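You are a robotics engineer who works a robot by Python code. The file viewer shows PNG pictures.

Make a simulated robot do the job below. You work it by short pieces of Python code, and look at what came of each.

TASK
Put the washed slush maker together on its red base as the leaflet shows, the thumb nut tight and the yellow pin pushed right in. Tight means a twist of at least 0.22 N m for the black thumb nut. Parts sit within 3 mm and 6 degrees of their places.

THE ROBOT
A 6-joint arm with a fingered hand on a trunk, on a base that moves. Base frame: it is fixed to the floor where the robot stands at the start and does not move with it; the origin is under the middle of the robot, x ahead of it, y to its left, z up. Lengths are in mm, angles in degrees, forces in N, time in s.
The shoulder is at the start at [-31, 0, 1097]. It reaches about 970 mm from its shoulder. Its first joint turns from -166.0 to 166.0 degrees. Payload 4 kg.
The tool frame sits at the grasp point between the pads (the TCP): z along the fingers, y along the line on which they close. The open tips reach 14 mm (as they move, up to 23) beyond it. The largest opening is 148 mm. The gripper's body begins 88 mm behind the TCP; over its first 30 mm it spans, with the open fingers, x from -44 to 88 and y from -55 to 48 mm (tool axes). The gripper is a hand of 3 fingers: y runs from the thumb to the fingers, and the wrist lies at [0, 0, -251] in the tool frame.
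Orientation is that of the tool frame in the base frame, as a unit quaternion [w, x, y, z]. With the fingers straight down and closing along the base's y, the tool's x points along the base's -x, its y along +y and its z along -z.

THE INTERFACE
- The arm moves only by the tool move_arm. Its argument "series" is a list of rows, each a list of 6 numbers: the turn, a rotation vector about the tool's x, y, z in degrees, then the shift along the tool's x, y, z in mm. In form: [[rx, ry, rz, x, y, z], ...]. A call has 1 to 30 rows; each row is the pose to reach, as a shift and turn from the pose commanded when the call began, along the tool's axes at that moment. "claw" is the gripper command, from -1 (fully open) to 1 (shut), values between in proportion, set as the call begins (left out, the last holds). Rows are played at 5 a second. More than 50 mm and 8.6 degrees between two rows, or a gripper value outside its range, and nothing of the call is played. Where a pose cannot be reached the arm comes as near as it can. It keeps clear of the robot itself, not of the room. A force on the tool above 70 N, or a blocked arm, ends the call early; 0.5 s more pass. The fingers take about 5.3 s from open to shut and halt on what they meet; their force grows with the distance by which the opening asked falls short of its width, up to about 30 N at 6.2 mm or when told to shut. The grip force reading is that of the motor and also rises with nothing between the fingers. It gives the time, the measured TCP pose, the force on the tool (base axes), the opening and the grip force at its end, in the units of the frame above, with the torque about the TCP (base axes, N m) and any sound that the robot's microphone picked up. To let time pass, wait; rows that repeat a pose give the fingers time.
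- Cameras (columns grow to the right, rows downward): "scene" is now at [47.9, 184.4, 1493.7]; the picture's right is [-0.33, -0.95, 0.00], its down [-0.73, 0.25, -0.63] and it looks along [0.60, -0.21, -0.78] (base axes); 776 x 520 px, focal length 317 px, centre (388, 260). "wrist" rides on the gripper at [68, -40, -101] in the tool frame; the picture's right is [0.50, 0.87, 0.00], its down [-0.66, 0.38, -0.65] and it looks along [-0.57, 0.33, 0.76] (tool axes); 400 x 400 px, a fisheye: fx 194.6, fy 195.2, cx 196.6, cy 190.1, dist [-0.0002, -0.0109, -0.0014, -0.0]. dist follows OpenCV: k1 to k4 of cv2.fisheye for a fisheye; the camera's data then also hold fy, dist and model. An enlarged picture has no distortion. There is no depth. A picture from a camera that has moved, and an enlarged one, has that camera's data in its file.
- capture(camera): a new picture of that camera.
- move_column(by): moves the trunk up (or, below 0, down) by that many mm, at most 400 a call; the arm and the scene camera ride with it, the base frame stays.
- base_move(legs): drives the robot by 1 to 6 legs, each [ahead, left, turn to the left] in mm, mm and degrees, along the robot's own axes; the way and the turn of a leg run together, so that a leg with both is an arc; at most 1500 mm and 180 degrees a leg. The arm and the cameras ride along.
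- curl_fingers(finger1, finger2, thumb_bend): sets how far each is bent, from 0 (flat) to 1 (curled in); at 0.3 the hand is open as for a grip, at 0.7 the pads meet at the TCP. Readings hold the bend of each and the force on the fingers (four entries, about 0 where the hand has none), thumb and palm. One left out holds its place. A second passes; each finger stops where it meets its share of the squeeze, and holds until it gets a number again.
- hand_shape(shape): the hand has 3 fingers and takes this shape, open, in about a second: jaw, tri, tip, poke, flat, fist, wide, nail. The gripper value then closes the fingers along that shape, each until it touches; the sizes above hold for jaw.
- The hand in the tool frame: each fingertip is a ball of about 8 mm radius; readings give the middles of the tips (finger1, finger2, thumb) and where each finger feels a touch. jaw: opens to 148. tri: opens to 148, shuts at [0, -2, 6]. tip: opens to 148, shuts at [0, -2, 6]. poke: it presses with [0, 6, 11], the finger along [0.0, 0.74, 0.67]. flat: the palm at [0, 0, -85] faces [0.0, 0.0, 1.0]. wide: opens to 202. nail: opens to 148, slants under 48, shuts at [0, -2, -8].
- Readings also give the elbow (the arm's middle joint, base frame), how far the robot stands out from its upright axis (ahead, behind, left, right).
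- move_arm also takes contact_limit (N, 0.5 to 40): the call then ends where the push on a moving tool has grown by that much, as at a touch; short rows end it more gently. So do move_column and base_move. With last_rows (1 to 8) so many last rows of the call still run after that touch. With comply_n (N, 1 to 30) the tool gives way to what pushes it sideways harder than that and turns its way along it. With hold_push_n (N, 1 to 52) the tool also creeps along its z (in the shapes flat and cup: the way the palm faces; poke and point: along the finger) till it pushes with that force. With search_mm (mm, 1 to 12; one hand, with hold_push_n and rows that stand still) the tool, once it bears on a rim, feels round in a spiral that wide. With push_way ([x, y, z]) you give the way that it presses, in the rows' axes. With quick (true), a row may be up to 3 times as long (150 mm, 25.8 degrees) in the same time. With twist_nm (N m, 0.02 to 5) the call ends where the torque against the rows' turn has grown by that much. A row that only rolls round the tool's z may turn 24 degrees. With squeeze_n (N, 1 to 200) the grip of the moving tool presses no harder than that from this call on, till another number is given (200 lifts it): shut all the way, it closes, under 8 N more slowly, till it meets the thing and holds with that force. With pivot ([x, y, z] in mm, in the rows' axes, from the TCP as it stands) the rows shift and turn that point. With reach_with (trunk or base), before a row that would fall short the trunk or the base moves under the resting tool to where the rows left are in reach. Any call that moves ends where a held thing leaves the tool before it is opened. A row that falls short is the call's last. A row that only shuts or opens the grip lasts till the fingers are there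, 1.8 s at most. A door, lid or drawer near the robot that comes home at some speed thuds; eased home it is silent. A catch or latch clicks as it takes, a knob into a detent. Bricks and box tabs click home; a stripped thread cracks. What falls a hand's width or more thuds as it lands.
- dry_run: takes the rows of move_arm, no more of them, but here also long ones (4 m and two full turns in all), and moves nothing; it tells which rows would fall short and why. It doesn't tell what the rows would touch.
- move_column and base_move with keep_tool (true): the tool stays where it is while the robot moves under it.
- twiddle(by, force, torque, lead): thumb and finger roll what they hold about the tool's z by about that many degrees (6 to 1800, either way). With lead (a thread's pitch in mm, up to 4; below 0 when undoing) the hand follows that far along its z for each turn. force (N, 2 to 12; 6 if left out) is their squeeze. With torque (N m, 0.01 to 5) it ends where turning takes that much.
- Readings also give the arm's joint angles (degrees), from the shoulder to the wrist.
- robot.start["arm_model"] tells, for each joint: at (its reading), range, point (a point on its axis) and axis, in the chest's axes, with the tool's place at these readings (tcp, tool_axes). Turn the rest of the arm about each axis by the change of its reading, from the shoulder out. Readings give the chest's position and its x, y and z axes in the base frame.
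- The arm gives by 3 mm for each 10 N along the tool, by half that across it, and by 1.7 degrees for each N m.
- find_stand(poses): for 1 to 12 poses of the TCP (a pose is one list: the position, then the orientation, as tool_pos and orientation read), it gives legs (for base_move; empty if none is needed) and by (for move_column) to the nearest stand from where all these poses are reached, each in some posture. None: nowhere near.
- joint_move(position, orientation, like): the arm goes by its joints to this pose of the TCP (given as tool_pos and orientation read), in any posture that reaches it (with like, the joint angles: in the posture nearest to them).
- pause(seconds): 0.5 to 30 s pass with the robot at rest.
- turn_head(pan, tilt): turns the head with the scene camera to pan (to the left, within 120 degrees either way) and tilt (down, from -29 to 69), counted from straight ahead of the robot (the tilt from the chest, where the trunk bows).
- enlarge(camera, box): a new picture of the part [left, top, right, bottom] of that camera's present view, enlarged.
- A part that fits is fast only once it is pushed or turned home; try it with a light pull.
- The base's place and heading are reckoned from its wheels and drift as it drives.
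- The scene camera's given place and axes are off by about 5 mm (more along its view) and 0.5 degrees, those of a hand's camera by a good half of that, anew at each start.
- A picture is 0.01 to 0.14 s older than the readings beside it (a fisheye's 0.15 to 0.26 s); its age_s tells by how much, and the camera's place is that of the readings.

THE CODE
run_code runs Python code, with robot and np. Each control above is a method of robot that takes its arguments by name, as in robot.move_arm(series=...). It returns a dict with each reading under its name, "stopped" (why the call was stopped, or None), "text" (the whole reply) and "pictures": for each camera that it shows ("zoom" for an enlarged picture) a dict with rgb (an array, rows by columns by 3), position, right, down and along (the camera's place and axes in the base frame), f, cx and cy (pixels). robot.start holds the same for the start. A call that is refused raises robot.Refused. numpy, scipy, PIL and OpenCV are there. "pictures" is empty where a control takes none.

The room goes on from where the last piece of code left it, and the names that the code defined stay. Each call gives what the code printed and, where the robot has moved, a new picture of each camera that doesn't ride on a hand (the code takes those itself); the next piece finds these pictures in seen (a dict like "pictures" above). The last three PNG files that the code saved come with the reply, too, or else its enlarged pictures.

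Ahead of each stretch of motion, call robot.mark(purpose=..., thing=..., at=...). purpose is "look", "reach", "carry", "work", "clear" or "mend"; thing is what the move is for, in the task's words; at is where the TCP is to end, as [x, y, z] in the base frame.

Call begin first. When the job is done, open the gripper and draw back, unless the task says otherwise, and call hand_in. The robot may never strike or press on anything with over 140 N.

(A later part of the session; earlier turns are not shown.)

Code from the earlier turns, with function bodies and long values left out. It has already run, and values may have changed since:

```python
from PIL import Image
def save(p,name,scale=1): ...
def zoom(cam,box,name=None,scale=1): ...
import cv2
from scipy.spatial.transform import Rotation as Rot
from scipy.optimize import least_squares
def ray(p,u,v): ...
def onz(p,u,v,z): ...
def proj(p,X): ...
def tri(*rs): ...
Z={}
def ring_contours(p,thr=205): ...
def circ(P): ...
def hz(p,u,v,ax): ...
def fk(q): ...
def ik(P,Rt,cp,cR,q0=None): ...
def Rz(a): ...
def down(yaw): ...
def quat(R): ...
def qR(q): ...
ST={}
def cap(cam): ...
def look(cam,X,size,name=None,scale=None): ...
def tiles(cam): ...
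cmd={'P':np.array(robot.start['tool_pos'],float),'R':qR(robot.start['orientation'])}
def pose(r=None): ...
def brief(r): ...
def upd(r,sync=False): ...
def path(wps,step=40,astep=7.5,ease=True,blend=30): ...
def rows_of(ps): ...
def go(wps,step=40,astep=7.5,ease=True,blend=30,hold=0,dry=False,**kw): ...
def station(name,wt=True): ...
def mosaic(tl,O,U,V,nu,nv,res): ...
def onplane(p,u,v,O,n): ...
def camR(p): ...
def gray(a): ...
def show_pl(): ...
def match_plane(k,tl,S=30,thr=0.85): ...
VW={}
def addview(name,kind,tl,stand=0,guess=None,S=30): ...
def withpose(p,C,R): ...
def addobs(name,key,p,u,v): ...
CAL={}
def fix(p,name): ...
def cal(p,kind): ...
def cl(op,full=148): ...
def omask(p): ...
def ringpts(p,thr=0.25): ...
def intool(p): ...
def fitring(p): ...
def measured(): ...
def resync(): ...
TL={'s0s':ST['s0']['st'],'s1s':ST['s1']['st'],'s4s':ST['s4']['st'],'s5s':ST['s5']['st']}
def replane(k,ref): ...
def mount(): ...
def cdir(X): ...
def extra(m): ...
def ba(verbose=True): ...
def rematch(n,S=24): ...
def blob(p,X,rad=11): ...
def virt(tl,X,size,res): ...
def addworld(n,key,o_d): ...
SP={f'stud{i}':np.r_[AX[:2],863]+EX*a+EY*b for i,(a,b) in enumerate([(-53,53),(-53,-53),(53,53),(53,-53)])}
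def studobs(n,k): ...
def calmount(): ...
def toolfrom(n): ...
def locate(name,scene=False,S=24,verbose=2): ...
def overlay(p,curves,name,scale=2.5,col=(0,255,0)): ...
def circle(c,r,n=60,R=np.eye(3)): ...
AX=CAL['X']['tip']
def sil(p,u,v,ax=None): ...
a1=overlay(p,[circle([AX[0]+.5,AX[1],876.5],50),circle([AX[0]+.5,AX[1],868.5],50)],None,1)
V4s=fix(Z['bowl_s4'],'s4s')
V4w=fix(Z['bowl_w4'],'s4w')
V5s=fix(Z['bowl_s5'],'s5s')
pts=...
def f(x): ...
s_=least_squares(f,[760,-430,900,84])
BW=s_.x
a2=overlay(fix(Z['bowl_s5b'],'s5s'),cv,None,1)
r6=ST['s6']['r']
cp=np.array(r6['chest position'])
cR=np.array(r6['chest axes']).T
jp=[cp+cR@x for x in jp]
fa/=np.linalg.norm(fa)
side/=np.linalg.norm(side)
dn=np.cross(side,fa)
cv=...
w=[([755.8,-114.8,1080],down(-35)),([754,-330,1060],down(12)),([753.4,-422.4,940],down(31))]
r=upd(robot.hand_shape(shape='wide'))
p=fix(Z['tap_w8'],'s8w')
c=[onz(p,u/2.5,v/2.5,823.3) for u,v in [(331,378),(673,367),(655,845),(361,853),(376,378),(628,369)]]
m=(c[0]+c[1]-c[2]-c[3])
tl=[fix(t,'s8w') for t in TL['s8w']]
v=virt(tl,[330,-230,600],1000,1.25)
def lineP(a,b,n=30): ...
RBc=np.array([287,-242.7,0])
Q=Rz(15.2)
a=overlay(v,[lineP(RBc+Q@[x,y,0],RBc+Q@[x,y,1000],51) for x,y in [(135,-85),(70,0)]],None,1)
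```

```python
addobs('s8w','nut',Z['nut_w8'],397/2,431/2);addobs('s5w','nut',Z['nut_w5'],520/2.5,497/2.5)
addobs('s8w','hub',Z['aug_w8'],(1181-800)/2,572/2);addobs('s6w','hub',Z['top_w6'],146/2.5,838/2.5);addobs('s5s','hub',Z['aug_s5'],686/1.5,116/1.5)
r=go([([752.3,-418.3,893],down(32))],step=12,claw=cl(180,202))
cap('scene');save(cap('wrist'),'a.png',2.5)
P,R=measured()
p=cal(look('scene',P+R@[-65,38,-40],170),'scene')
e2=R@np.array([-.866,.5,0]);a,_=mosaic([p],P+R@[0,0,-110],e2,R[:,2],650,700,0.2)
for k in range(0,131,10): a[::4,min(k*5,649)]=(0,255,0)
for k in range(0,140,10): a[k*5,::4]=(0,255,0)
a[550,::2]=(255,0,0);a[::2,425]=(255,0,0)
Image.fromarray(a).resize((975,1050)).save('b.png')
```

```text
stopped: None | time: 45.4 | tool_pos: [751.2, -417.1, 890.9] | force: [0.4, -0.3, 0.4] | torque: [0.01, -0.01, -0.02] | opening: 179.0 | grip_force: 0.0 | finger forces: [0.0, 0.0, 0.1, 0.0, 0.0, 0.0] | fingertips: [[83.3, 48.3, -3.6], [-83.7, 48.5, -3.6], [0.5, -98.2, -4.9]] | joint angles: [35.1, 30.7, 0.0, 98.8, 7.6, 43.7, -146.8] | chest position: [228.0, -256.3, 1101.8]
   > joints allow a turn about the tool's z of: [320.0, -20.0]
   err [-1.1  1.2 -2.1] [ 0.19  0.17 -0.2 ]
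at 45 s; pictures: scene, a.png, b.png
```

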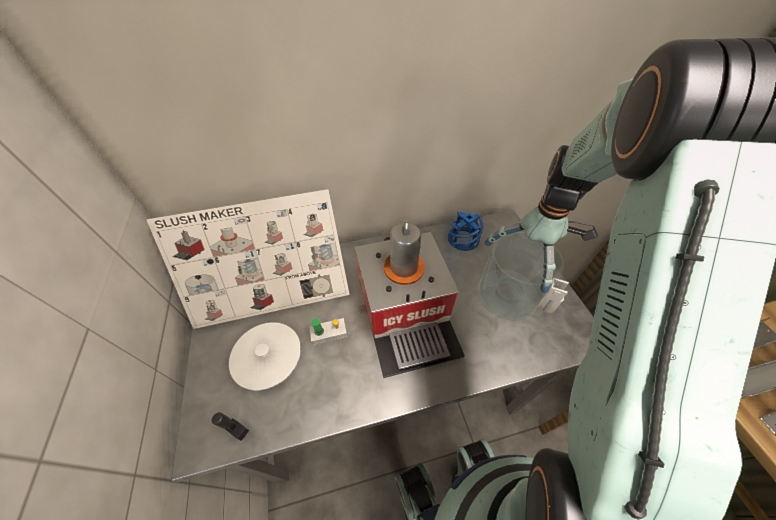

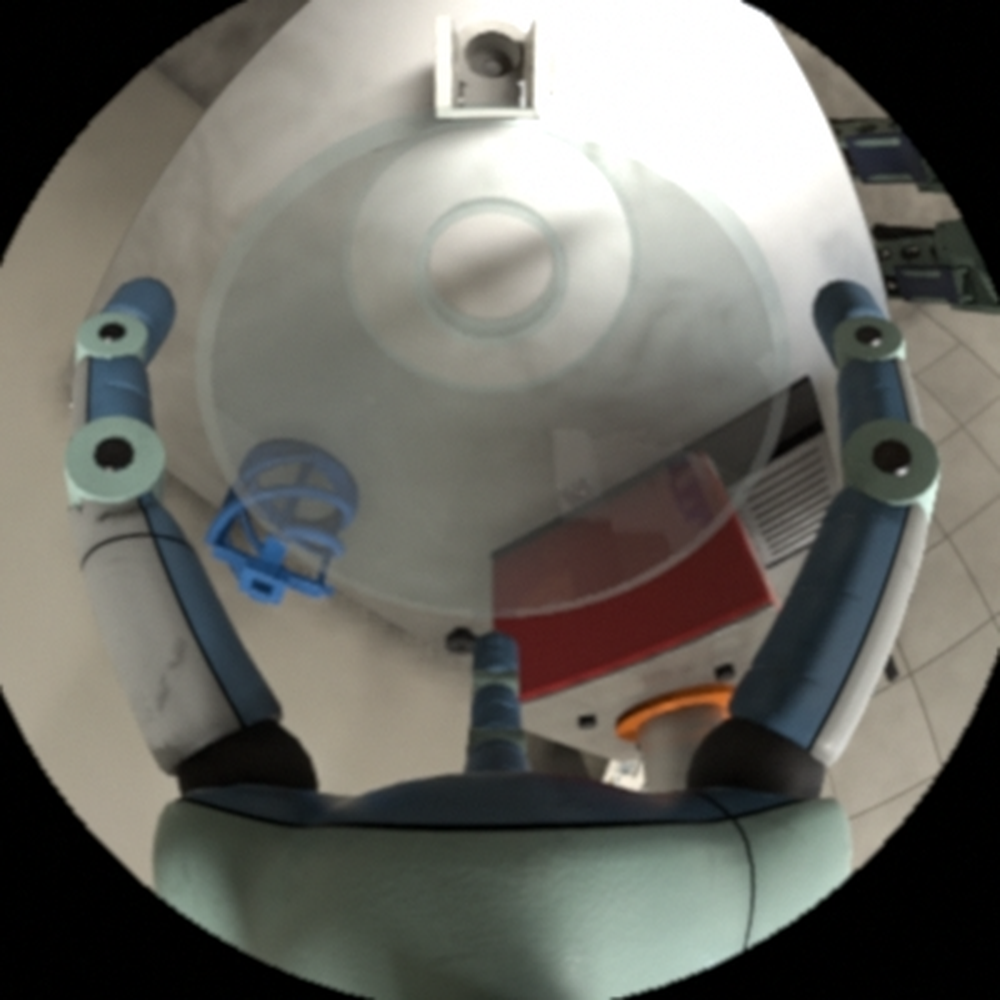

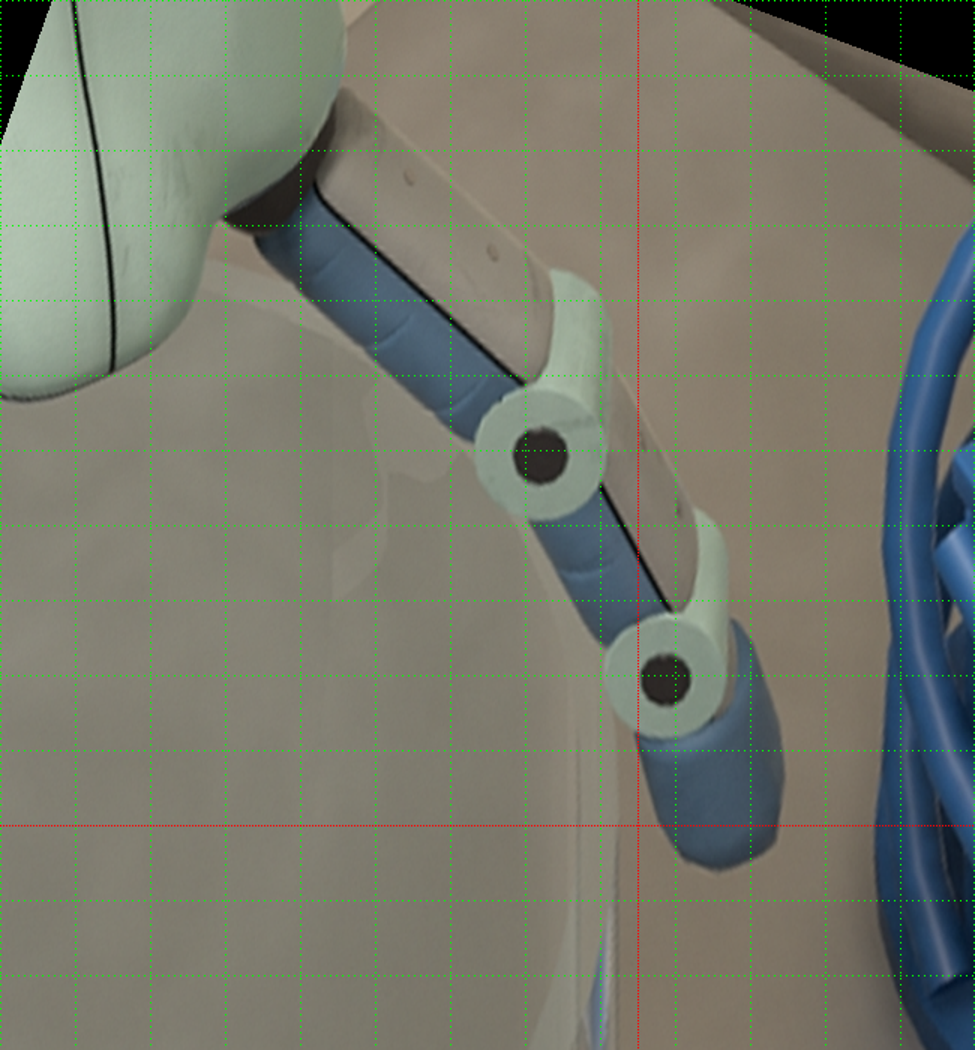

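```python
from scipy.ndimage import map_coordinates, gaussian_filter
def edgefit(views,model,x0,ranges=(8,4,2.5),prior=None,verbose=True,sm=1.0):
    """views: list of (picture, tag); model(x,tag)-> list of (pts Nx3, pts2 Nx3 (a bit outward), sign) ; sign +1: brighter outward, 0 either"""
    x=np.array(x0,float);G=[gaussian_filter(p.get('g',np.log(gray(p['rgb'])+10)),sm) for p,_ in views]
    for rg in ranges:
        tg=[]
        for vi,(p,tag) in enumerate(views):
            H,W=G[vi].shape
            for ci,(A,B,sg) in enumerate(model(x,tag)):
                a=proj(p,A);b=proj(p,B);t=np.gradient(a,axis=0);n=np.c_[-t[:,1],t[:,0]];n/=np.linalg.norm(n,axis=1)[:,None];n*=np.sign(((b-a)*n).sum(1))[:,None]
                s=np.arange(-rg-.25,rg+.3,.25);Q=a[:,None]+n[:,None]*s[None,:,None]
                val=map_coordinates(G[vi],[Q[...,1],Q[...,0]],order=3,mode='nearest');d=np.gradient(val,axis=1)*4;d=d*sg if sg else abs(d)
                k=d.argmax(1);st=d.max(1);ok=(k>0)&(k<len(s)-1)&(a[:,0]>2)&(a[:,1]>2)&(a[:,0]<W-3)&(a[:,1]<H-3)&(st>0.004)
                tg.append((vi,ci,ok,a+n*s[k][:,None],n))
        def f(y):
            ms=[model(y,tag) for _,tag in views]
            out=[((proj(views[vi][0],ms[vi][ci][0])-T)*n).sum(1)[ok] for vi,ci,ok,T,n in tg]
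            if prior is not None: out.append((y-np.array(x0))/np.array(prior)*0.5)
            return np.concatenate(out)
        s_=least_squares(f,x,loss='cauchy',f_scale=max(.4,rg/6));x=s_.x
    if verbose: print('fit',x,'n',len(s_.fun),'med px',round(float(np.median(abs(s_.fun))),2))
    return x
def cedge(c,r,sg,R=np.eye(3),a0=0,a1=360,n=90):
    t=np.radians(np.linspace(a0,a1,n));d=np.c_[np.cos(t),np.sin(t),0*t]@R.T;return (np.array(c)+d*r,np.array(c)+d*(r+.3),sg)
def ledge(a,b,out,sg,n=20):
    A=lineP(a,b,n+4)[2:-2];return (A,A+.3*np.array(out),sg)
def showfit(p,model,x,tag,name=None,scale=2.5,col=(255,0,0)): return overlay(p,[e[0] for e in model(x,tag)],name,scale,col)
P,R=locate('s9')
pw=fix(look('wrist',[752,-418,890],215),'s9w')
mod=lambda x,tag:[cedge(x[:3],85,0),cedge(x[:3],x[3],+1)]
x=edgefit([(pw,0)],mod,[752.3,-418.3,890,80],ranges=(3,2,2));showfit(pw,mod,x,0,'a.png');print('bowl - tool',x[:3]-P)
```

```text
s9w {'leaf': 0, 'front': 0, 'grill': 0}
[False, False, False, False]
wrist [-0.79 -0.95  0.61 -0.23 -0.05  0.05] [0.32 0.67 0.69 0.06 0.09 0.11] [ 0.25  0.09 -0.32  0.36 -0.02]
scene [-0.56 -2.9  -3.29 -0.56 -0.2   0.33] [1.17 0.92 1.26 0.05 0.09 0.11]
stands [-5.42  3.93 -0.02]
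s8s [ 0.11  0.12 -0.21  0.01  0.01  0.01] 139 med 0.25
s9w [0. 0. 0. 0. 0. 0.] 0 med None
tool by vision [ 752.5  -418.08  891.84] -cmd [ 0.2   0.22 -1.16] [ 0.12  0.2  -0.17]
fit [ 753.23 -418.5   888.76   79.78] n 149 med px 0.25
bowl - tool [ 0.74 -0.42 -3.08]
at 45 s; pictures: a.png
```

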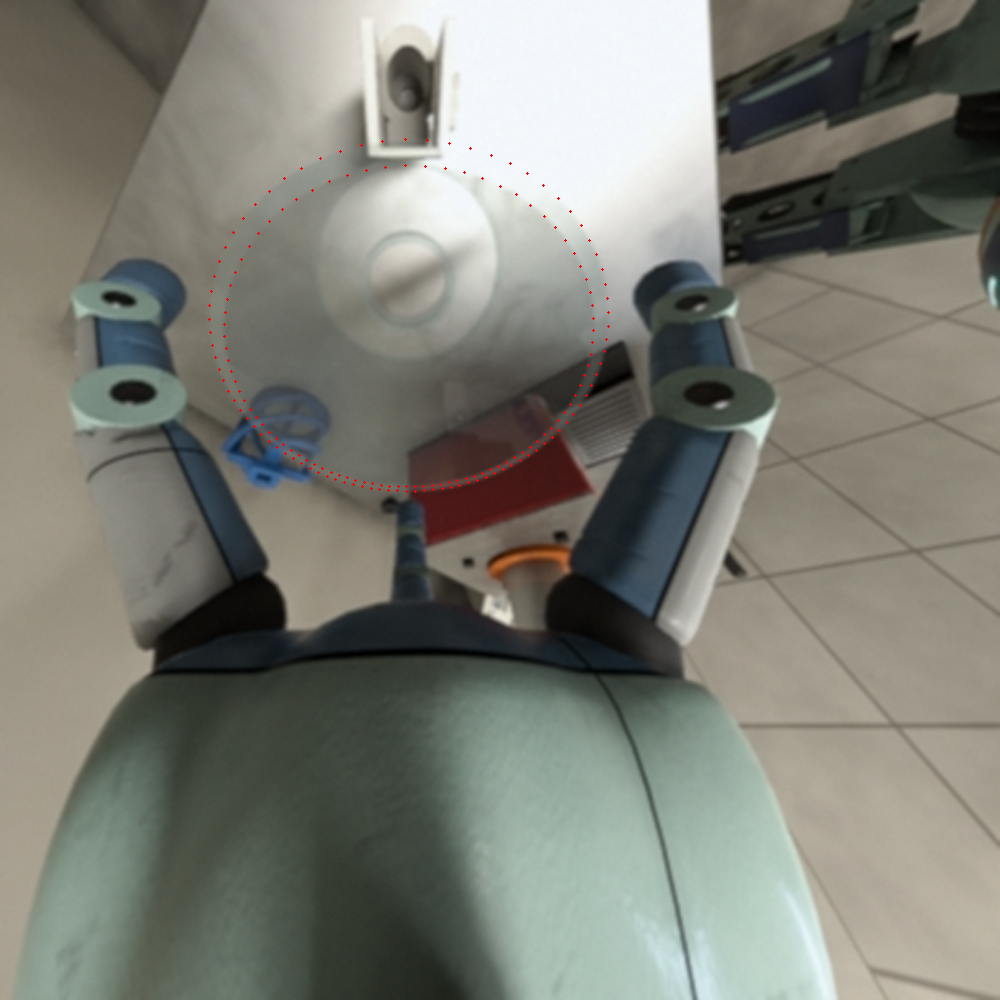

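```python
r=go([([753.0,-418.7,879.5],down(32))],step=3,claw=cl(185,202),contact_limit=4)
r=go([(cmd['P'],cmd['R'])],claw=1,squeeze_n=12)
save(cap('wrist'),'a.png',2.5)
```

```text
stopped: None | time: 47.1 | tool_pos: [754.1, -418.9, 879.2] | force: [0.5, 0.2, -0.6] | torque: [0.0, -0.02, -0.03] | opening: 186.0 | grip_force: 0.0 | finger forces: [0.0, 0.0, 0.0, 0.1, 0.0, 0.1] | fingertips: [[86.5, 50.0, -6.8], [-86.5, 49.8, -5.7], [-0.2, -100.6, -7.0]] | joint angles: [35.0, 32.2, 0.0, 98.5, 7.8, 42.4, -147.0] | chest position: [228.0, -256.3, 1101.8]
   > joints allow a turn about the tool's z of: [320.0, -20.0]
   err [ 1.1 -0.2 -0.3] [ 0.19  0.17 -0.2 ]
stopped: None | time: 48.5 | tool_pos: [752.8, -417.8, 879.3] | force: [0.3, 1.3, 1.0] | torque: [0.01, 0.02, -0.04] | opening: 170.3 | grip_force: 12.6 | finger forces: [12.2, 12.0, 0.1, 0.0, 9.6, 0.0] | fingertips: [[79.0, 44.7, 0.1], [-78.8, 44.9, -0.1], [0.0, -88.8, 0.8]] | joint angles: [35.0, 32.2, 0.0, 98.5, 7.9, 42.6, -147.0] | chest position: [227.8, -256.2, 1101.8]
   > mean force: [-0.14, 0.05, 0.79]
   > touch: [[72.5, 43.2, -9.3], [-73.0, 43.3, -9.6], [0.4, -82.8, -10.3]]
   > joints allow a turn about the tool's z of: [320.0, -20.0]
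   err [-0.2  0.9 -0.2] [ 0.3  0.2 -0.2]
at 49 s; pictures: scene, a.png
```

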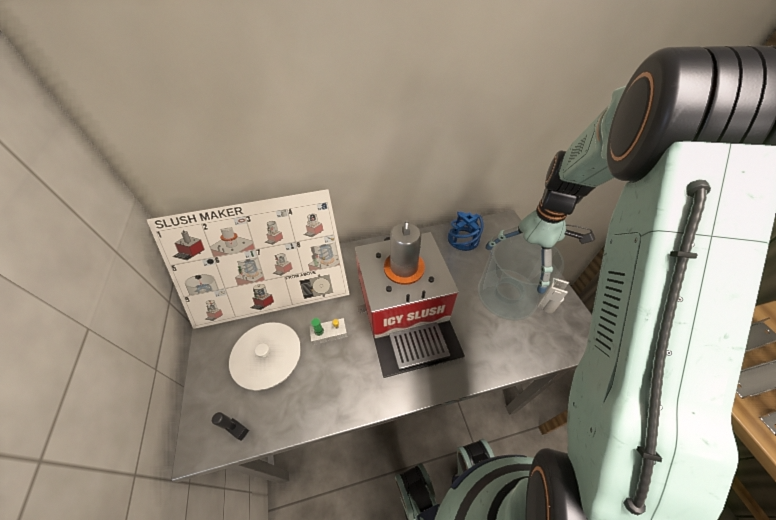

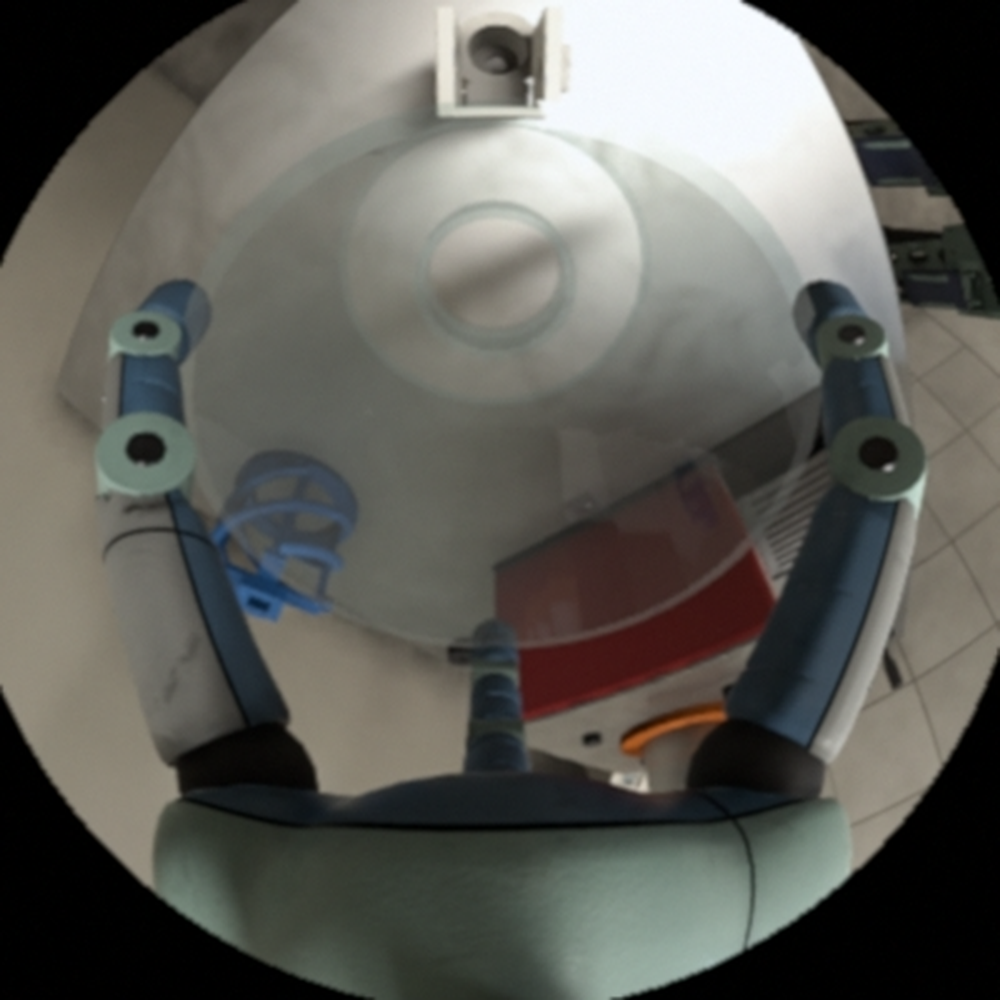

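```python
robot.mark(purpose='carry',thing='clear bowl',at=[755,-116,1036])
TB=[165,0,235,60];FB=[170,235,225,280]
a0=[zoom('wrist',TB),zoom('wrist',FB)]
r=go([(cmd['P']+[0,0,8],cmd['R'])],step=2.5,ease=False)
a1=[zoom('wrist',TB),zoom('wrist',FB)]
if not r['stopped']:
    r=go([(cmd['P']+[0,0,10],cmd['R'])],step=2,ease=False)
a2=[zoom('wrist',TB),zoom('wrist',FB)]
Image.fromarray(np.vstack([np.hstack([a[i]['rgb'] for a in (a0,a1,a2)]) for i in (0,1)])).save('a.png')
```

```text
stopped: None | time: 49.6 | tool_pos: [754.3, -419.1, 886.3] | force: [0.9, 0.3, -5.7] | torque: [0.08, -0.04, 0.02] | opening: 169.5 | grip_force: 11.7 | finger forces: [12.2, 11.7, 0.1, 0.1, 10.9, 0.1] | fingertips: [[79.0, 44.7, 0.1], [-78.8, 44.9, -0.1], [0.0, -88.8, 0.8]] | joint angles: [35.1, 31.5, 0.0, 98.6, 7.9, 43.1, -147.0] | chest position: [228.2, -256.3, 1101.8]
   > touch: [[72.6, 42.3, -8.7], [-72.9, 43.5, -9.8], [-0.3, -82.1, -10.6]]
   > joints allow a turn about the tool's z of: [320.0, -20.0]
   err [ 1.3 -0.4 -1.2] [ 0.33  0.09 -0.2 ]
stopped: None | time: 50.9 | tool_pos: [752.1, -417.3, 897.6] | force: [0.6, -0.3, -5.1] | torque: [0.07, -0.05, 0.0] | opening: 169.5 | grip_force: 12.4 | finger forces: [12.2, 11.7, 0.1, 0.0, 10.9, 0.0] | fingertips: [[79.0, 44.7, 0.1], [-78.8, 44.9, -0.1], [0.0, -88.8, 0.8]] | joint angles: [35.0, 30.2, 0.0, 98.5, 7.2, 44.2, -146.4] | chest position: [228.3, -256.4, 1101.8]
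   > touch: [[72.7, 42.6, -9.0], [-72.3, 43.3, -8.3], [0.4, -83.1, -10.4]]
   > joints allow a turn about the tool's z of: [320.0, -20.0]
   err [-0.9  1.4  0.1] [ 0.    0.   -0.06]
at 51 s; pictures: scene, a.png
```

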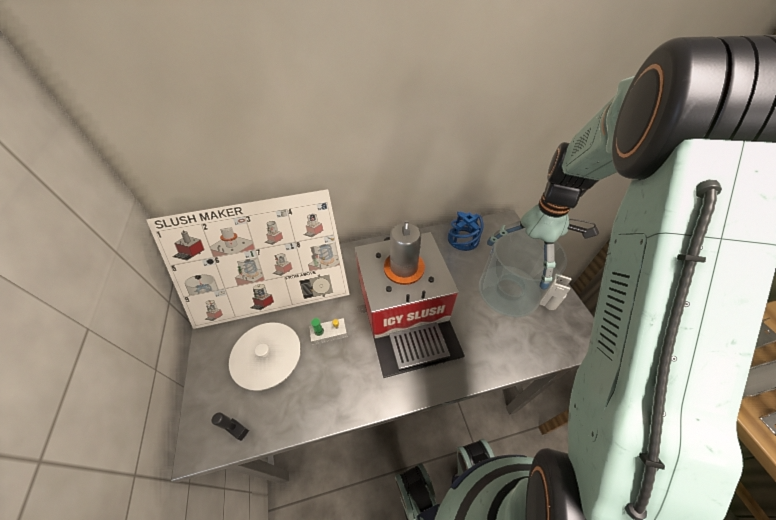

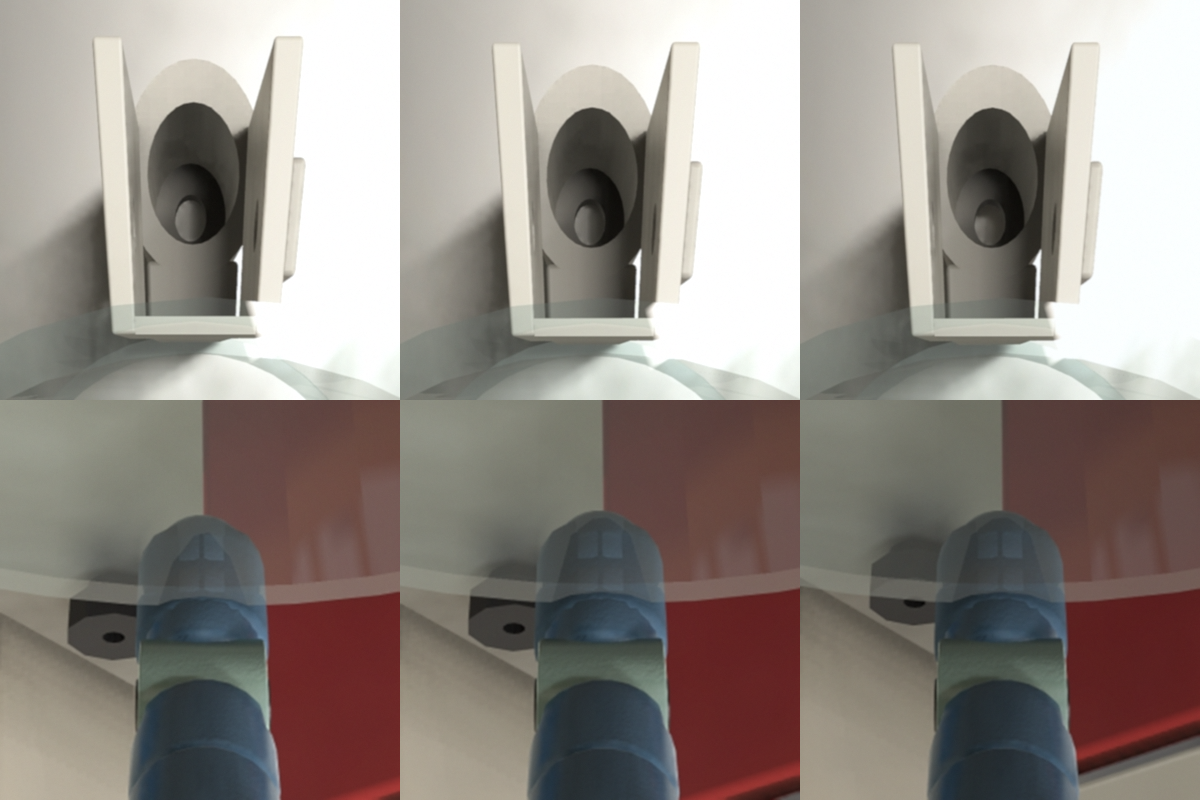

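```python
w=[([753,-418.7,1060],down(22)),([754,-290,1218],down(0)),([755.2,-116.2,1218],down(-19.3)),([755.2,-116.2,1168],down(-19.3))]
go(w,dry=True,step=28)
r=go(w,step=28,blend=35)
P,R=locate('s10',scene=True)
save(ST['s10']['wrist'],'a.png',2.5)
Z['floor_w10']=look('wrist',[755,-116,1008],120,'b.png')
Z['tap_w10']=zoom('wrist',TB)
Z['bowl_s10']=look('scene',[725,-122,1010],330,'c.png',1.8)
```

```text
23 every row is in reach
fingertips at the last pose, as now bent (base frame): [[695.0, -47.0, 1168.0], [844.0, -99.0, 1168.0], [725.0, -200.0, 1167.0]]
stopped: None | time: 55.9 | tool_pos: [755.4, -115.1, 1166.3] | force: [0.5, 0.6, -5.2] | torque: [0.04, -0.08, 0.0] | opening: 169.4 | grip_force: 11.4 | finger forces: [12.6, 12.3, 0.0, 0.0, 10.1, 0.0] | fingertips: [[78.5, 45.9, -0.1], [-79.9, 45.2, -0.8], [0.0, -88.8, 0.8]] | joint angles: [0.3, 12.0, 0.0, 78.0, -0.2, 81.1, -55.7] | chest position: [228.3, -256.1, 1101.8]
   > touch: [[73.4, 42.5, -9.6], [-72.9, 42.8, -9.5], [0.2, -83.1, -9.0]]
   > joints allow a turn about the tool's z of: [220.0, -110.0]
   err [ 0.2  1.1 -1.7] [-0.23  0.04  0.07]
s10w {'leaf': 61, 'front': 0, 'grill': 0}
s10s {'leaf': 108, 'front': 28, 'grill': 18}
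[False, True, False, False]
[True, True, True, False]
wrist [-1.12 -1.45  0.2  -0.26  0.05  0.01] [0.32 0.66 0.68 0.06 0.09 0.11] [-0.1   0.17  0.25 -0.13 -0.05]
scene [ 0.21 -1.92 -0.14 -0.54 -0.28  0.28] [1.14 0.88 1.15 0.05 0.08 0.11]
stands [-4.25  2.48 -0.02]
s10w [ 1.4  -1.09  3.24  0.06 -0.01 -0.09] 62 med 0.34
s10s [ 0.05  0.15 -0.21  0.   -0.    0.01] 157 med 0.19
tool by vision [ 755.4  -115.66 1169.65] -cmd [0.2  0.54 1.65] [-0.22  0.04  0.13]
at 56 s; pictures: scene, a.png, b.png, c.png
```

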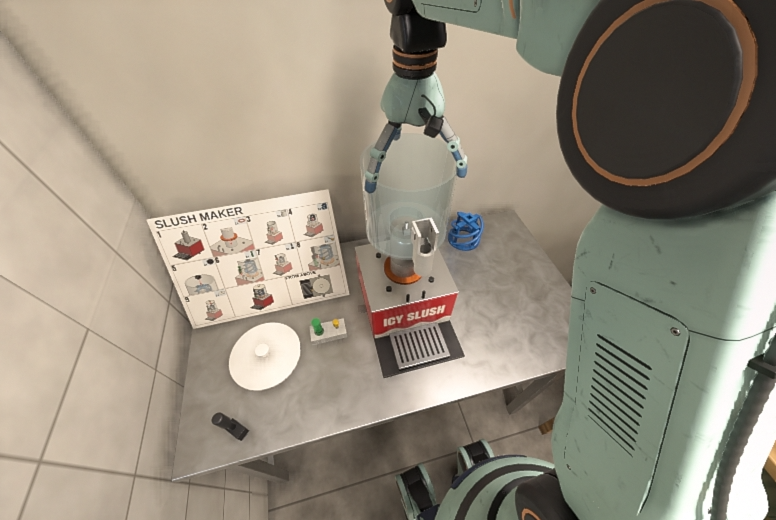

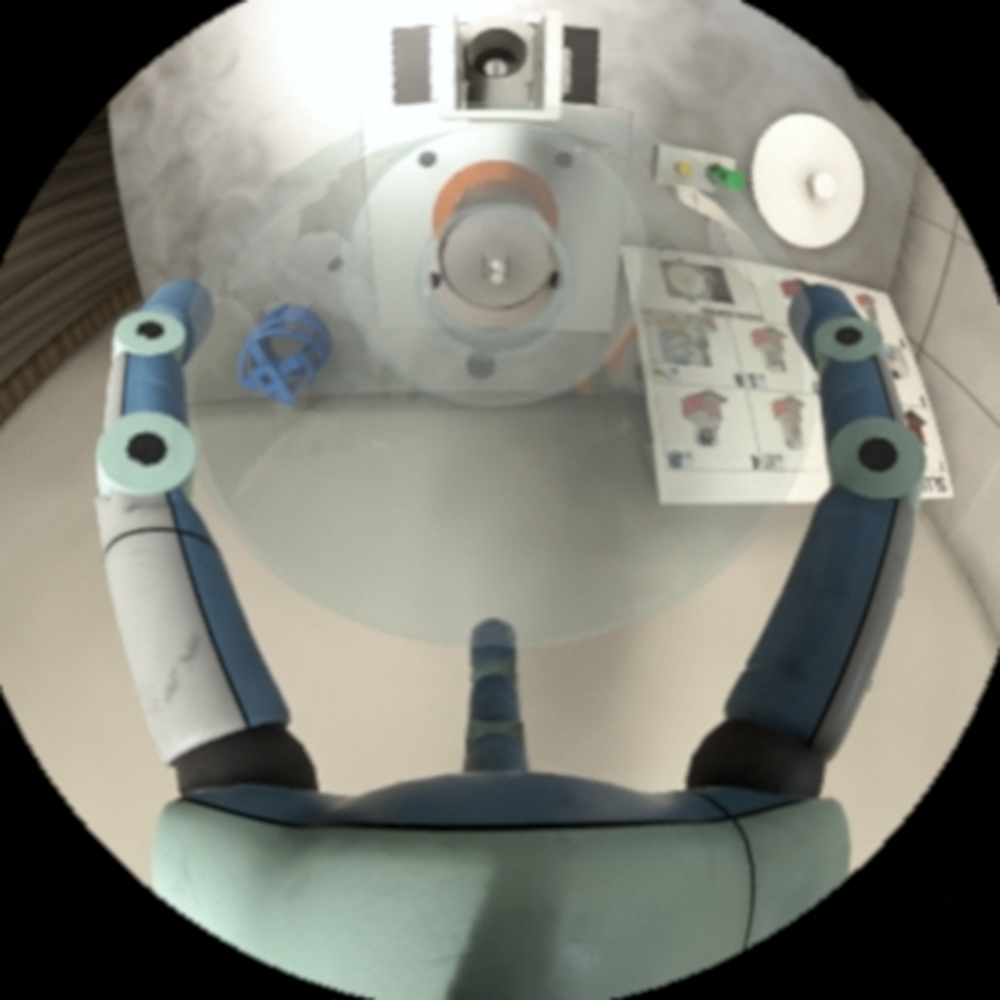

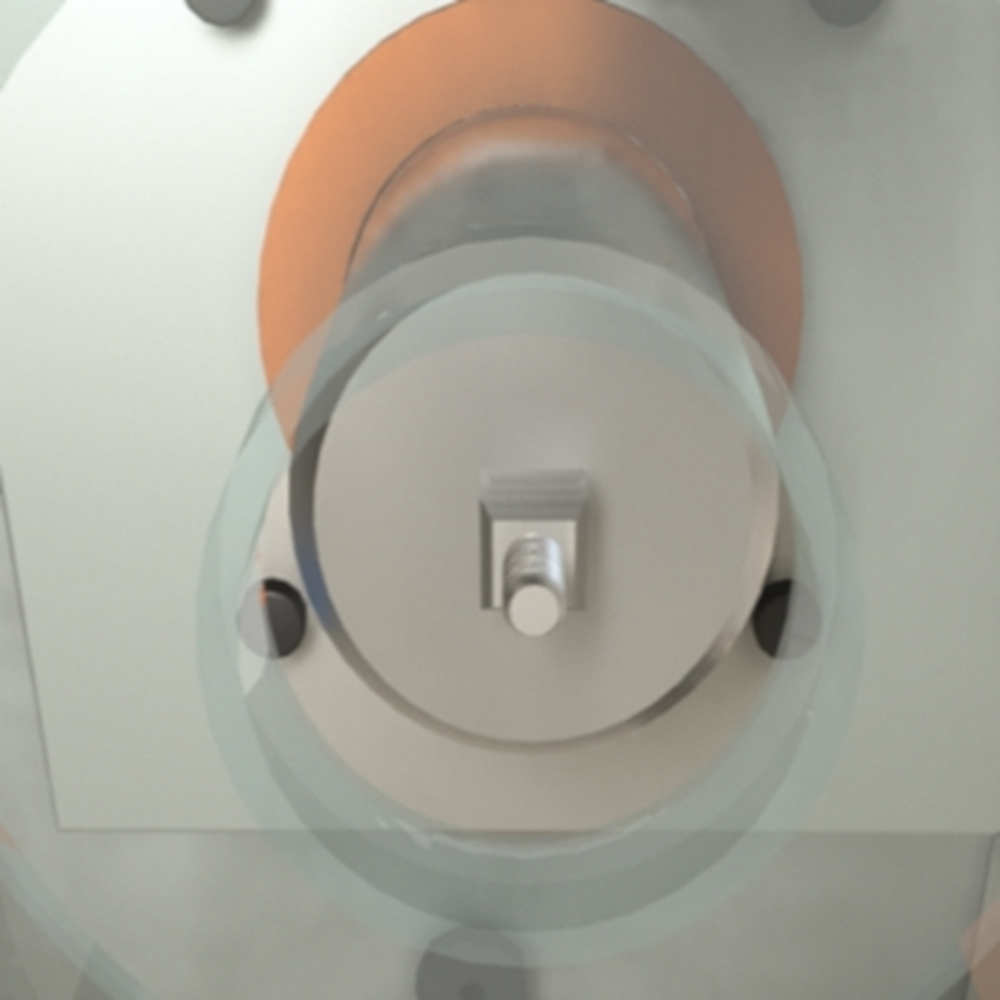

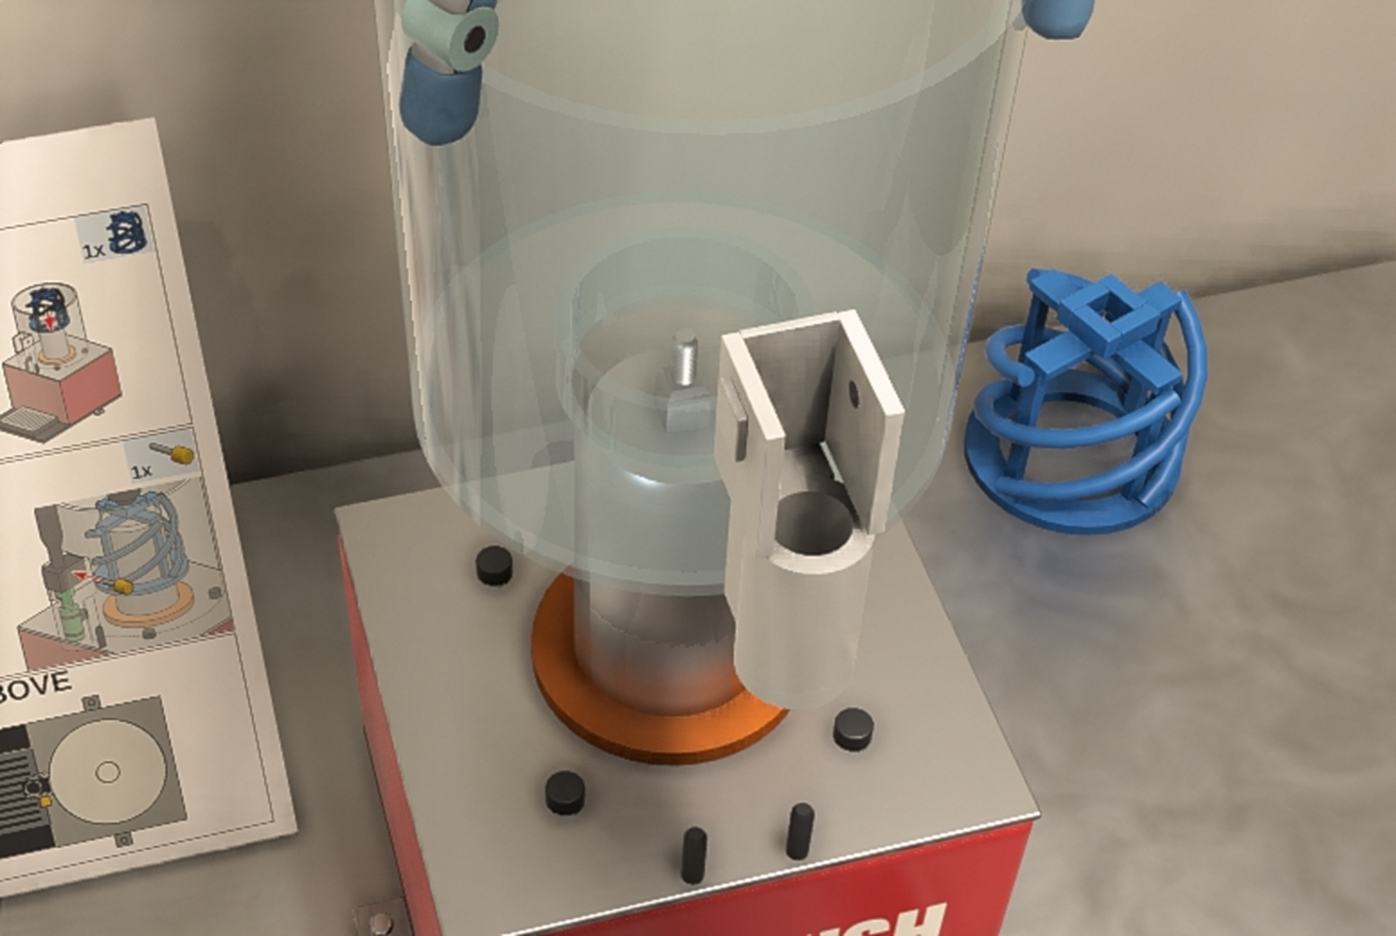

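```python
def shift_between(pa,pb,X,size,res):
    a=gray(virt([pa],X,size,res)['rgb']);b=gray(virt([pb],X,size,res)['rgb'])
    a=cv2.GaussianBlur(a,(0,0),4);b=cv2.GaussianBlur(b,(0,0),4)
    M=np.eye(2,3,dtype=np.float32);_,M=cv2.findTransformECC(a,b,M,cv2.MOTION_TRANSLATION);return M[:,2]*res
for cam,X,big in [('scene',[700,-76,872],[200,100,600,400]),('wrist',[700,-76,872],[90,20,310,260]),('wrist',[713,-178,872],[90,20,310,260])]:
    pa=look(cam,X,90);pb_=zoom(cam,big)
    for d in (0,-0.5):
        qa=dict(pa,cx=pa['cx']+d,cy=pa['cy']+d);qb=dict(pb_,cx=pb_['cx']+d,cy=pb_['cy']+d)
        print(cam,d,round(pa['f']),round(pb_['f']),shift_between(qa,qb,X,40,0.25))
```

```text
scene 0 5065 549 [-0.74 -1.14]
scene -0.5 5065 549 [-0.16 -0.53]
wrist 0 1085 207 [-0.02 -0.35]
wrist -0.5 1085 207 [ 0.02 -1.16]
wrist 0 1022 207 [ 0.69 -0.25]
wrist -0.5 1022 207 [0.01 0.04]
at 56 s; pictures: 645_zoom.png, 646_zoom.png, 647_zoom.png
```

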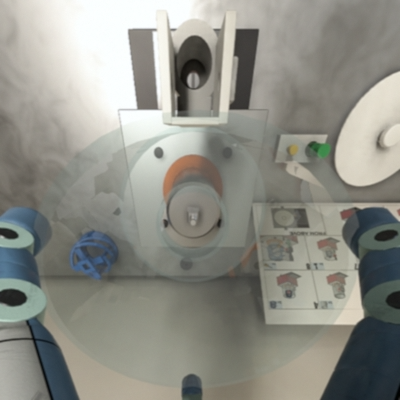

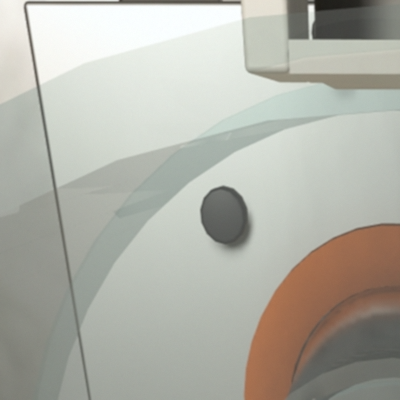

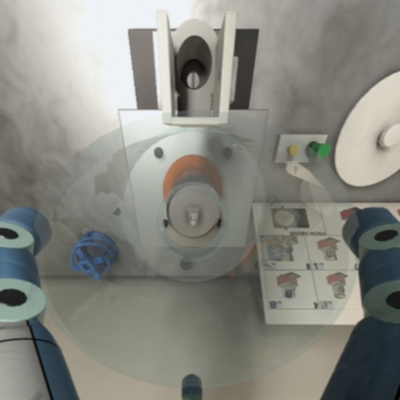

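```python
_mosaic=mosaic
def mosaic(tl,O,U,V,nu,nv,res): return _mosaic([dict(p,cx=p['cx']-.5,cy=p['cy']-.5) for p in tl],O,U,V,nu,nv,res)
_overlay=overlay
def overlay(p,curves,name,scale=2.5,col=(0,255,0)): return _overlay(p if 'ok' in p else dict(p,cx=p['cx']-.5,cy=p['cy']-.5),curves,name,scale,col)
_edgefit=edgefit
def edgefit(views,model,x0,**kw): return _edgefit([(p if 'ok' in p else dict(p,cx=p['cx']-.5,cy=p['cy']-.5),t) for p,t in views],model,x0,**kw)
import io,contextlib
with contextlib.redirect_stdout(io.StringIO()):
    for n in list(VW): rematch(n)
    for n in VW:
        for k in SP: studobs(n,k)
addobs('s10w','tip',Z['floor_w10'],534/2.5,609/2.5);addobs('s7w','tip',Z['stud_w7'],488/2.5,675/2.5)
ba()
def cost():
    x=CAL['x'];ng=12+3*CAL['nst'];c=sum(4*np.log(1+v*v/4) for v in CAL['res'].values())
    e=sum(((x[ng+6*j:ng+6*j+6]/np.array([.7]*3+[.12]*3 if VW[n]['kind']=='wrist' else [.3]*3+[.04]*3))**2).sum() for j,n in enumerate(VW));return round(c,1),round(e,1)
import copy
keep={n:dict(VW[n]['obs']) for n in VW}
def setscale(kw,ks):
    for n in VW:
        k=kw if VW[n]['kind']=='wrist' else ks
        VW[n]['obs']={q:(d*[1+k,1+k,1])/np.linalg.norm(d*[1+k,1+k,1]) for q,d in keep[n].items()}
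for kw,ks in [(0,0),(0.004,0),(-0.004,0),(0,0.004),(0,-0.004)]:
    setscale(kw,ks);ba(False);print(kw,ks,cost(),CAL['wrist'],CAL['scene'])
setscale(0,0);ba(False)
```

```text
wrist [-1.03 -1.32  0.32 -0.26  0.03  0.05] [0.32 0.66 0.68 0.06 0.09 0.11] [-0.1   0.09  0.1   0.02 -0.04]
scene [-0.37 -2.12 -0.28 -0.52 -0.26  0.36] [1.14 0.87 1.16 0.05 0.08 0.11]
stands [-4.3   2.87 -0.04]
s0s [-0.03 -0.12  0.13 -0.   -0.   -0.  ] 99 med 0.31
s1s [ 0.06 -0.05  0.23 -0.01  0.   -0.01] 158 med 0.18
s0w [-0.43  0.54 -0.39  0.07 -0.08  0.03] 119 med 0.25
s1w [-0.43 -0.75 -0.36 -0.    0.16  0.09] 93 med 0.22
s2w [ 0.2  -0.49  1.39  0.18 -0.14 -0.09] 24 med 0.24
s3w [-0.93 -0.04 -1.14  0.01  0.09 -0.09] 73 med 0.21
s4w [ 1.63  1.77 -4.45 -0.01  0.06 -0.05] 106 med 0.37
s4s [-0.03 -0.02  0.26 -0.01  0.   -0.  ] 156 med 0.17
s5s [-0.12  0.03 -0.24  0.01 -0.01  0.01] 161 med 0.27
s5w [-1.65  0.62 -0.45 -0.09  0.03  0.02] 91 med 0.3
s6w [ 0.28 -0.16  1.42 -0.02 -0.08  0.02] 65 med 0.41
s7w [ 0.08 -0.06  0.6  -0.09 -0.01  0.08] 50 med 0.32
s8w [-0.24 -0.16  0.11  0.07  0.01  0.06] 6 med 0.22
s8s [ 0.03  0.03 -0.15  0.01  0.01  0.  ] 139 med 0.19
s9w [0. 0. 0. 0. 0. 0.] 0 med None
s10w [ 1.73 -1.24  3.24  0.06  0.01 -0.07] 63 med 0.27
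s10s [ 0.05  0.13 -0.22  0.    0.    0.  ] 157 med 0.17
0 0 (np.float64(233.2), np.float64(123.1)) [-1.03 -1.32  0.32 -0.26  0.03  0.05] [-0.37 -2.12 -0.28 -0.52 -0.26  0.36]
0.004 0 (np.float64(254.0), np.float64(129.7)) [-1.41 -0.71  0.82 -0.23  0.15  0.  ] [ 1.11 -2.97 -1.41 -0.55 -0.37  0.31]
-0.004 0 (np.float64(264.1), np.float64(125.1)) [-0.65 -1.93 -0.19 -0.28 -0.09  0.09] [-1.83 -1.3   0.88 -0.49 -0.15  0.41]
0 0.004 (np.float64(246.3), np.float64(122.6)) [-1.   -1.21  0.35 -0.24  0.01  0.05] [-0.66 -2.33  3.16 -0.54 -0.23  0.36]
0 -0.004 (np.float64(236.2), np.float64(129.7)) [-1.05 -1.4   0.3  -0.27  0.05  0.05] [-0.11 -1.93 -3.81 -0.51 -0.29  0.36]
at 56 s; pictures: none, as the robot has not moved
```

```python
def ba(verbose=True):
    names=list(VW);cnt={}
    for n in names:
        for q in VW[n]['obs']: cnt.setdefault(q,[]).append(n)
    keys=[];X0=[]
    for q,ns in cnt.items():
        rs=[(VW[n].get('Cc',VW[n]['C']),VW[n].get('Rc',VW[n]['R'])@VW[n]['obs'][q]) for n in ns]
        D=np.array([d for _,d in rs])
        if len(ns)<2 or (D@D.T).min()>np.cos(np.radians(3)): continue
        keys.append(q);X0.append(tri(*rs)[0])
    ki={q:i for i,q in enumerate(keys)};nst=max(VW[n]['stand'] for n in names)
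    ob=[(j,ki[q],d) for j,n in enumerate(names) for q,d in VW[n]['obs'].items() if q in ki]
    oj=np.array([o[0] for o in ob]);ok_=np.array([o[1] for o in ob]);od=np.array([o[2] for o in ob])
    e1=np.cross(od,[0,1,0.01]);e1/=np.linalg.norm(e1,axis=1)[:,None];e2=np.cross(od,e1)
    sig=np.array([0.0002 if VW[names[j]]['kind']=='scene' else 0.0005 for j in oj])
    ng=12+3*nst;nv=len(names)
    VC=np.array([VW[n]['C'] for n in names]);VR=np.array([VW[n]['R'] for n in names]);isw=np.array([VW[n]['kind']=='wrist' for n in names]);sti=np.array([VW[n]['stand'] for n in names])
    def poses(x):
        m=np.where(isw[:,None],x[0:6],x[6:12]);e=x[ng:ng+6*nv].reshape(-1,6)
        C=VC+np.einsum('nij,nj->ni',VR,m[:,:3])+e[:,:3];R=Rot.from_rotvec(np.radians(e[:,3:])).as_matrix()@VR@Rot.from_rotvec(np.radians(m[:,3:])).as_matrix()
        s=np.r_[x[12:ng],0,0,0].reshape(-1,3)[sti];Q=Rot.from_rotvec(np.radians(s[:,2:3])*[0,0,1]).as_matrix()
        return np.einsum('nij,nj->ni',Q,C-[600,0,0])+[600,0,0]+s*[1,1,0],Q@R
    ps=np.r_[[3]*3,[.3]*3,5,5,10,[.5]*3,[30,30,3]*nst,np.concatenate([([3]*3+[.2]*3 if n in STALE else [.7]*3+[.12]*3) if VW[n]['kind']=='wrist' else [.3]*3+[.04]*3 for n in names])]
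    npar=ng+6*nv
    def resid(x):
        Cs,Rs=poses(x);X=x[npar:].reshape(-1,3)
        d=np.einsum('nij,ni->nj',Rs[oj],X[ok_]-Cs[oj]);d/=np.linalg.norm(d,axis=1)[:,None]
        return np.stack([(d*e1).sum(1),(d*e2).sum(1)],1)/sig[:,None]
    x=np.r_[np.zeros(npar),np.array(X0).ravel()]
    if CAL.get('nst')==nst: x[:ng]=CAL['x'][:ng]
    for it in range(12):
        r0=resid(x);w=1/np.sqrt(1+(r0**2).sum(1)/4) if it>2 else np.ones(len(r0))
        J=np.zeros((len(r0),2,len(x)))
        for i in range(ng):
            y=x.copy();y[i]+=1e-3;J[:,:,i]=(resid(y)-r0)/1e-3
        for i in range(6):
            y=x.copy();y[ng+i:npar:6]+=1e-3;J[np.arange(len(r0)),:,ng+6*oj+i]=(resid(y)-r0)/1e-3
        for i in range(3):
            y=x.copy();y[npar+i::3]+=1e-3;J[np.arange(len(r0)),:,npar+3*ok_+i]=(resid(y)-r0)/1e-3
        J=(J*w[:,None,None]).reshape(-1,len(x));rr=(r0*w[:,None]).ravel()
        A=J.T@J;b=J.T@rr;A[np.arange(npar),np.arange(npar)]+=1/ps**2;b[:npar]+=x[:npar]/ps**2
        e0=extra(x[:6]);Je=np.array([(extra(x[:6]+1e-3*np.eye(6)[i])-e0)/1e-3 for i in range(6)]).T
        A[:6,:6]+=Je.T@Je;b[:6]+=Je.T@e0
        x-=np.linalg.solve(A+1e-6*np.eye(len(x)),b)
    sd=np.sqrt(np.diag(np.linalg.inv(A+1e-6*np.eye(len(x)))));Cs,Rs=poses(x);r0=np.linalg.norm(resid(x),axis=1)
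    for j,n in enumerate(names): VW[n]['Cc'],VW[n]['Rc']=Cs[j],Rs[j]
    CAL.update(x=x,nst=nst,wrist=x[:6],scene=x[6:12],X={q:x[npar+3*i:npar+3*i+3] for q,i in ki.items()},res={(names[j],keys[k]):r for j,k,r in zip(oj,ok_,r0)})
    if verbose:
        print('wrist',x[:6],extra(x[:6]),'scene',x[6:12],'stands',x[12:ng],'tip',CAL['X']['tip'])
        for j,n in list(enumerate(names))[-(verbose if verbose is not True else 99):]: print(n,x[ng+6*j:ng+6*j+6],(oj==j).sum(),'med',round(float(np.median(r0[oj==j])),2) if (oj==j).any() else None)
STALE={'s1w','s2w','s4w','s5w','s6w','s7w','s9w','s10w'}
r=upd(robot.pause(seconds=0.5));brief(r)
P,R=locate('s11',verbose=True)
Z['floor_w11']=look('wrist',[755,-116,1008],120);Z['tap_w11']=zoom('wrist',TB)
AX=CAL['X']['tip']
pw=fix(Z['floor_w11'],'s11w')
overlay(pw,[circle(AX,3,12),circle([AX[0],AX[1],AX[2]-35.5],30),circle([AX[0],AX[1],P[2]-160.5],35.5)],'a.png');
save(Z['tap_w11'],'b.png',2.5)
```

```text
stopped: None | time: 56.4 | tool_pos: [755.3, -115.1, 1166.7] | force: [-0.1, -0.1, -5.1] | torque: [0.03, -0.1, 0.04] | opening: 168.1 | grip_force: 11.5 | finger forces: [12.3, 11.9, 0.0, 0.1, 9.9, 0.0] | fingertips: [[78.5, 45.9, -0.1], [-79.0, 45.6, -0.7], [0.0, -88.8, 0.8]] | joint angles: [0.4, 11.9, 0.0, 78.0, -0.2, 81.2, -55.8] | chest position: [228.3, -256.2, 1101.8]
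   > mean force: [0.34, 0.09, -5.39]
   > touch: [[72.8, 42.8, -6.8], [-73.1, 43.1, -8.7], [-0.1, -82.7, -9.0]]
s11w {'leaf': 62, 'front': 0, 'grill': 0}
[False, True, False, False]
wrist [-1.   -1.25  0.47 -0.33 -0.02 -0.05] [ 0.03 -0.12 -0.28  0.08 -0.06] scene [-1.07 -2.3   1.16 -0.46 -0.21  0.26] stands [-3.67  2.12 -0.04] tip [ 753.44 -115.15 1031.44]
s0s [ 0.02 -0.1   0.01  0.   -0.    0.  ] 99 med 0.32
s1s [ 0.09 -0.01  0.07 -0.    0.   -0.  ] 158 med 0.19
s0w [-0.1   0.35 -0.68  0.01 -0.02  0.04] 119 med 0.25
s1w [-0.25 -0.64  0.28  0.01  0.12  0.1 ] 93 med 0.21
s2w [ 0.56 -1.03  3.29  0.16 -0.07 -0.03] 24 med 0.19
s3w [-0.68  0.03 -0.36  0.02  0.05 -0.07] 73 med 0.21
s4w [ 1.57  2.52 -4.53 -0.01 -0.02 -0.04] 106 med 0.37
s4s [ 0.01  0.03  0.09  0.    0.   -0.  ] 156 med 0.17
s5s [-0.15 -0.02 -0.09  0.01 -0.01  0.  ] 161 med 0.27
s5w [-1.72  1.19  0.22 -0.1   0.01  0.02] 91 med 0.31
s6w [ 0.41  0.2   2.33 -0.02 -0.09  0.01] 65 med 0.42
s7w [ 0.27  0.16  1.66 -0.09 -0.02  0.08] 50 med 0.31
s8w [ 0.02 -0.04  0.58  0.07 -0.06  0.09] 6 med 0.18
s8s [-0.   -0.02 -0.01  0.    0.   -0.  ] 139 med 0.2
s9w [0. 0. 0. 0. 0. 0.] 0 med None
s10w [ 1.84 -0.45  4.24 -0.01  0.08 -0.09] 63 med 0.24
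s10s [ 0.01  0.08 -0.07 -0.    0.   -0.  ] 157 med 0.18
s11w [ 0.66 -0.27  0.02  0.02 -0.02 -0.09] 63 med 0.21
tool by vision [ 754.59 -115.04 1166.86] -cmd [-0.61  1.16 -1.14] [-0.25  0.02  0.15]
at 56 s; pictures: scene, a.png, b.png
```

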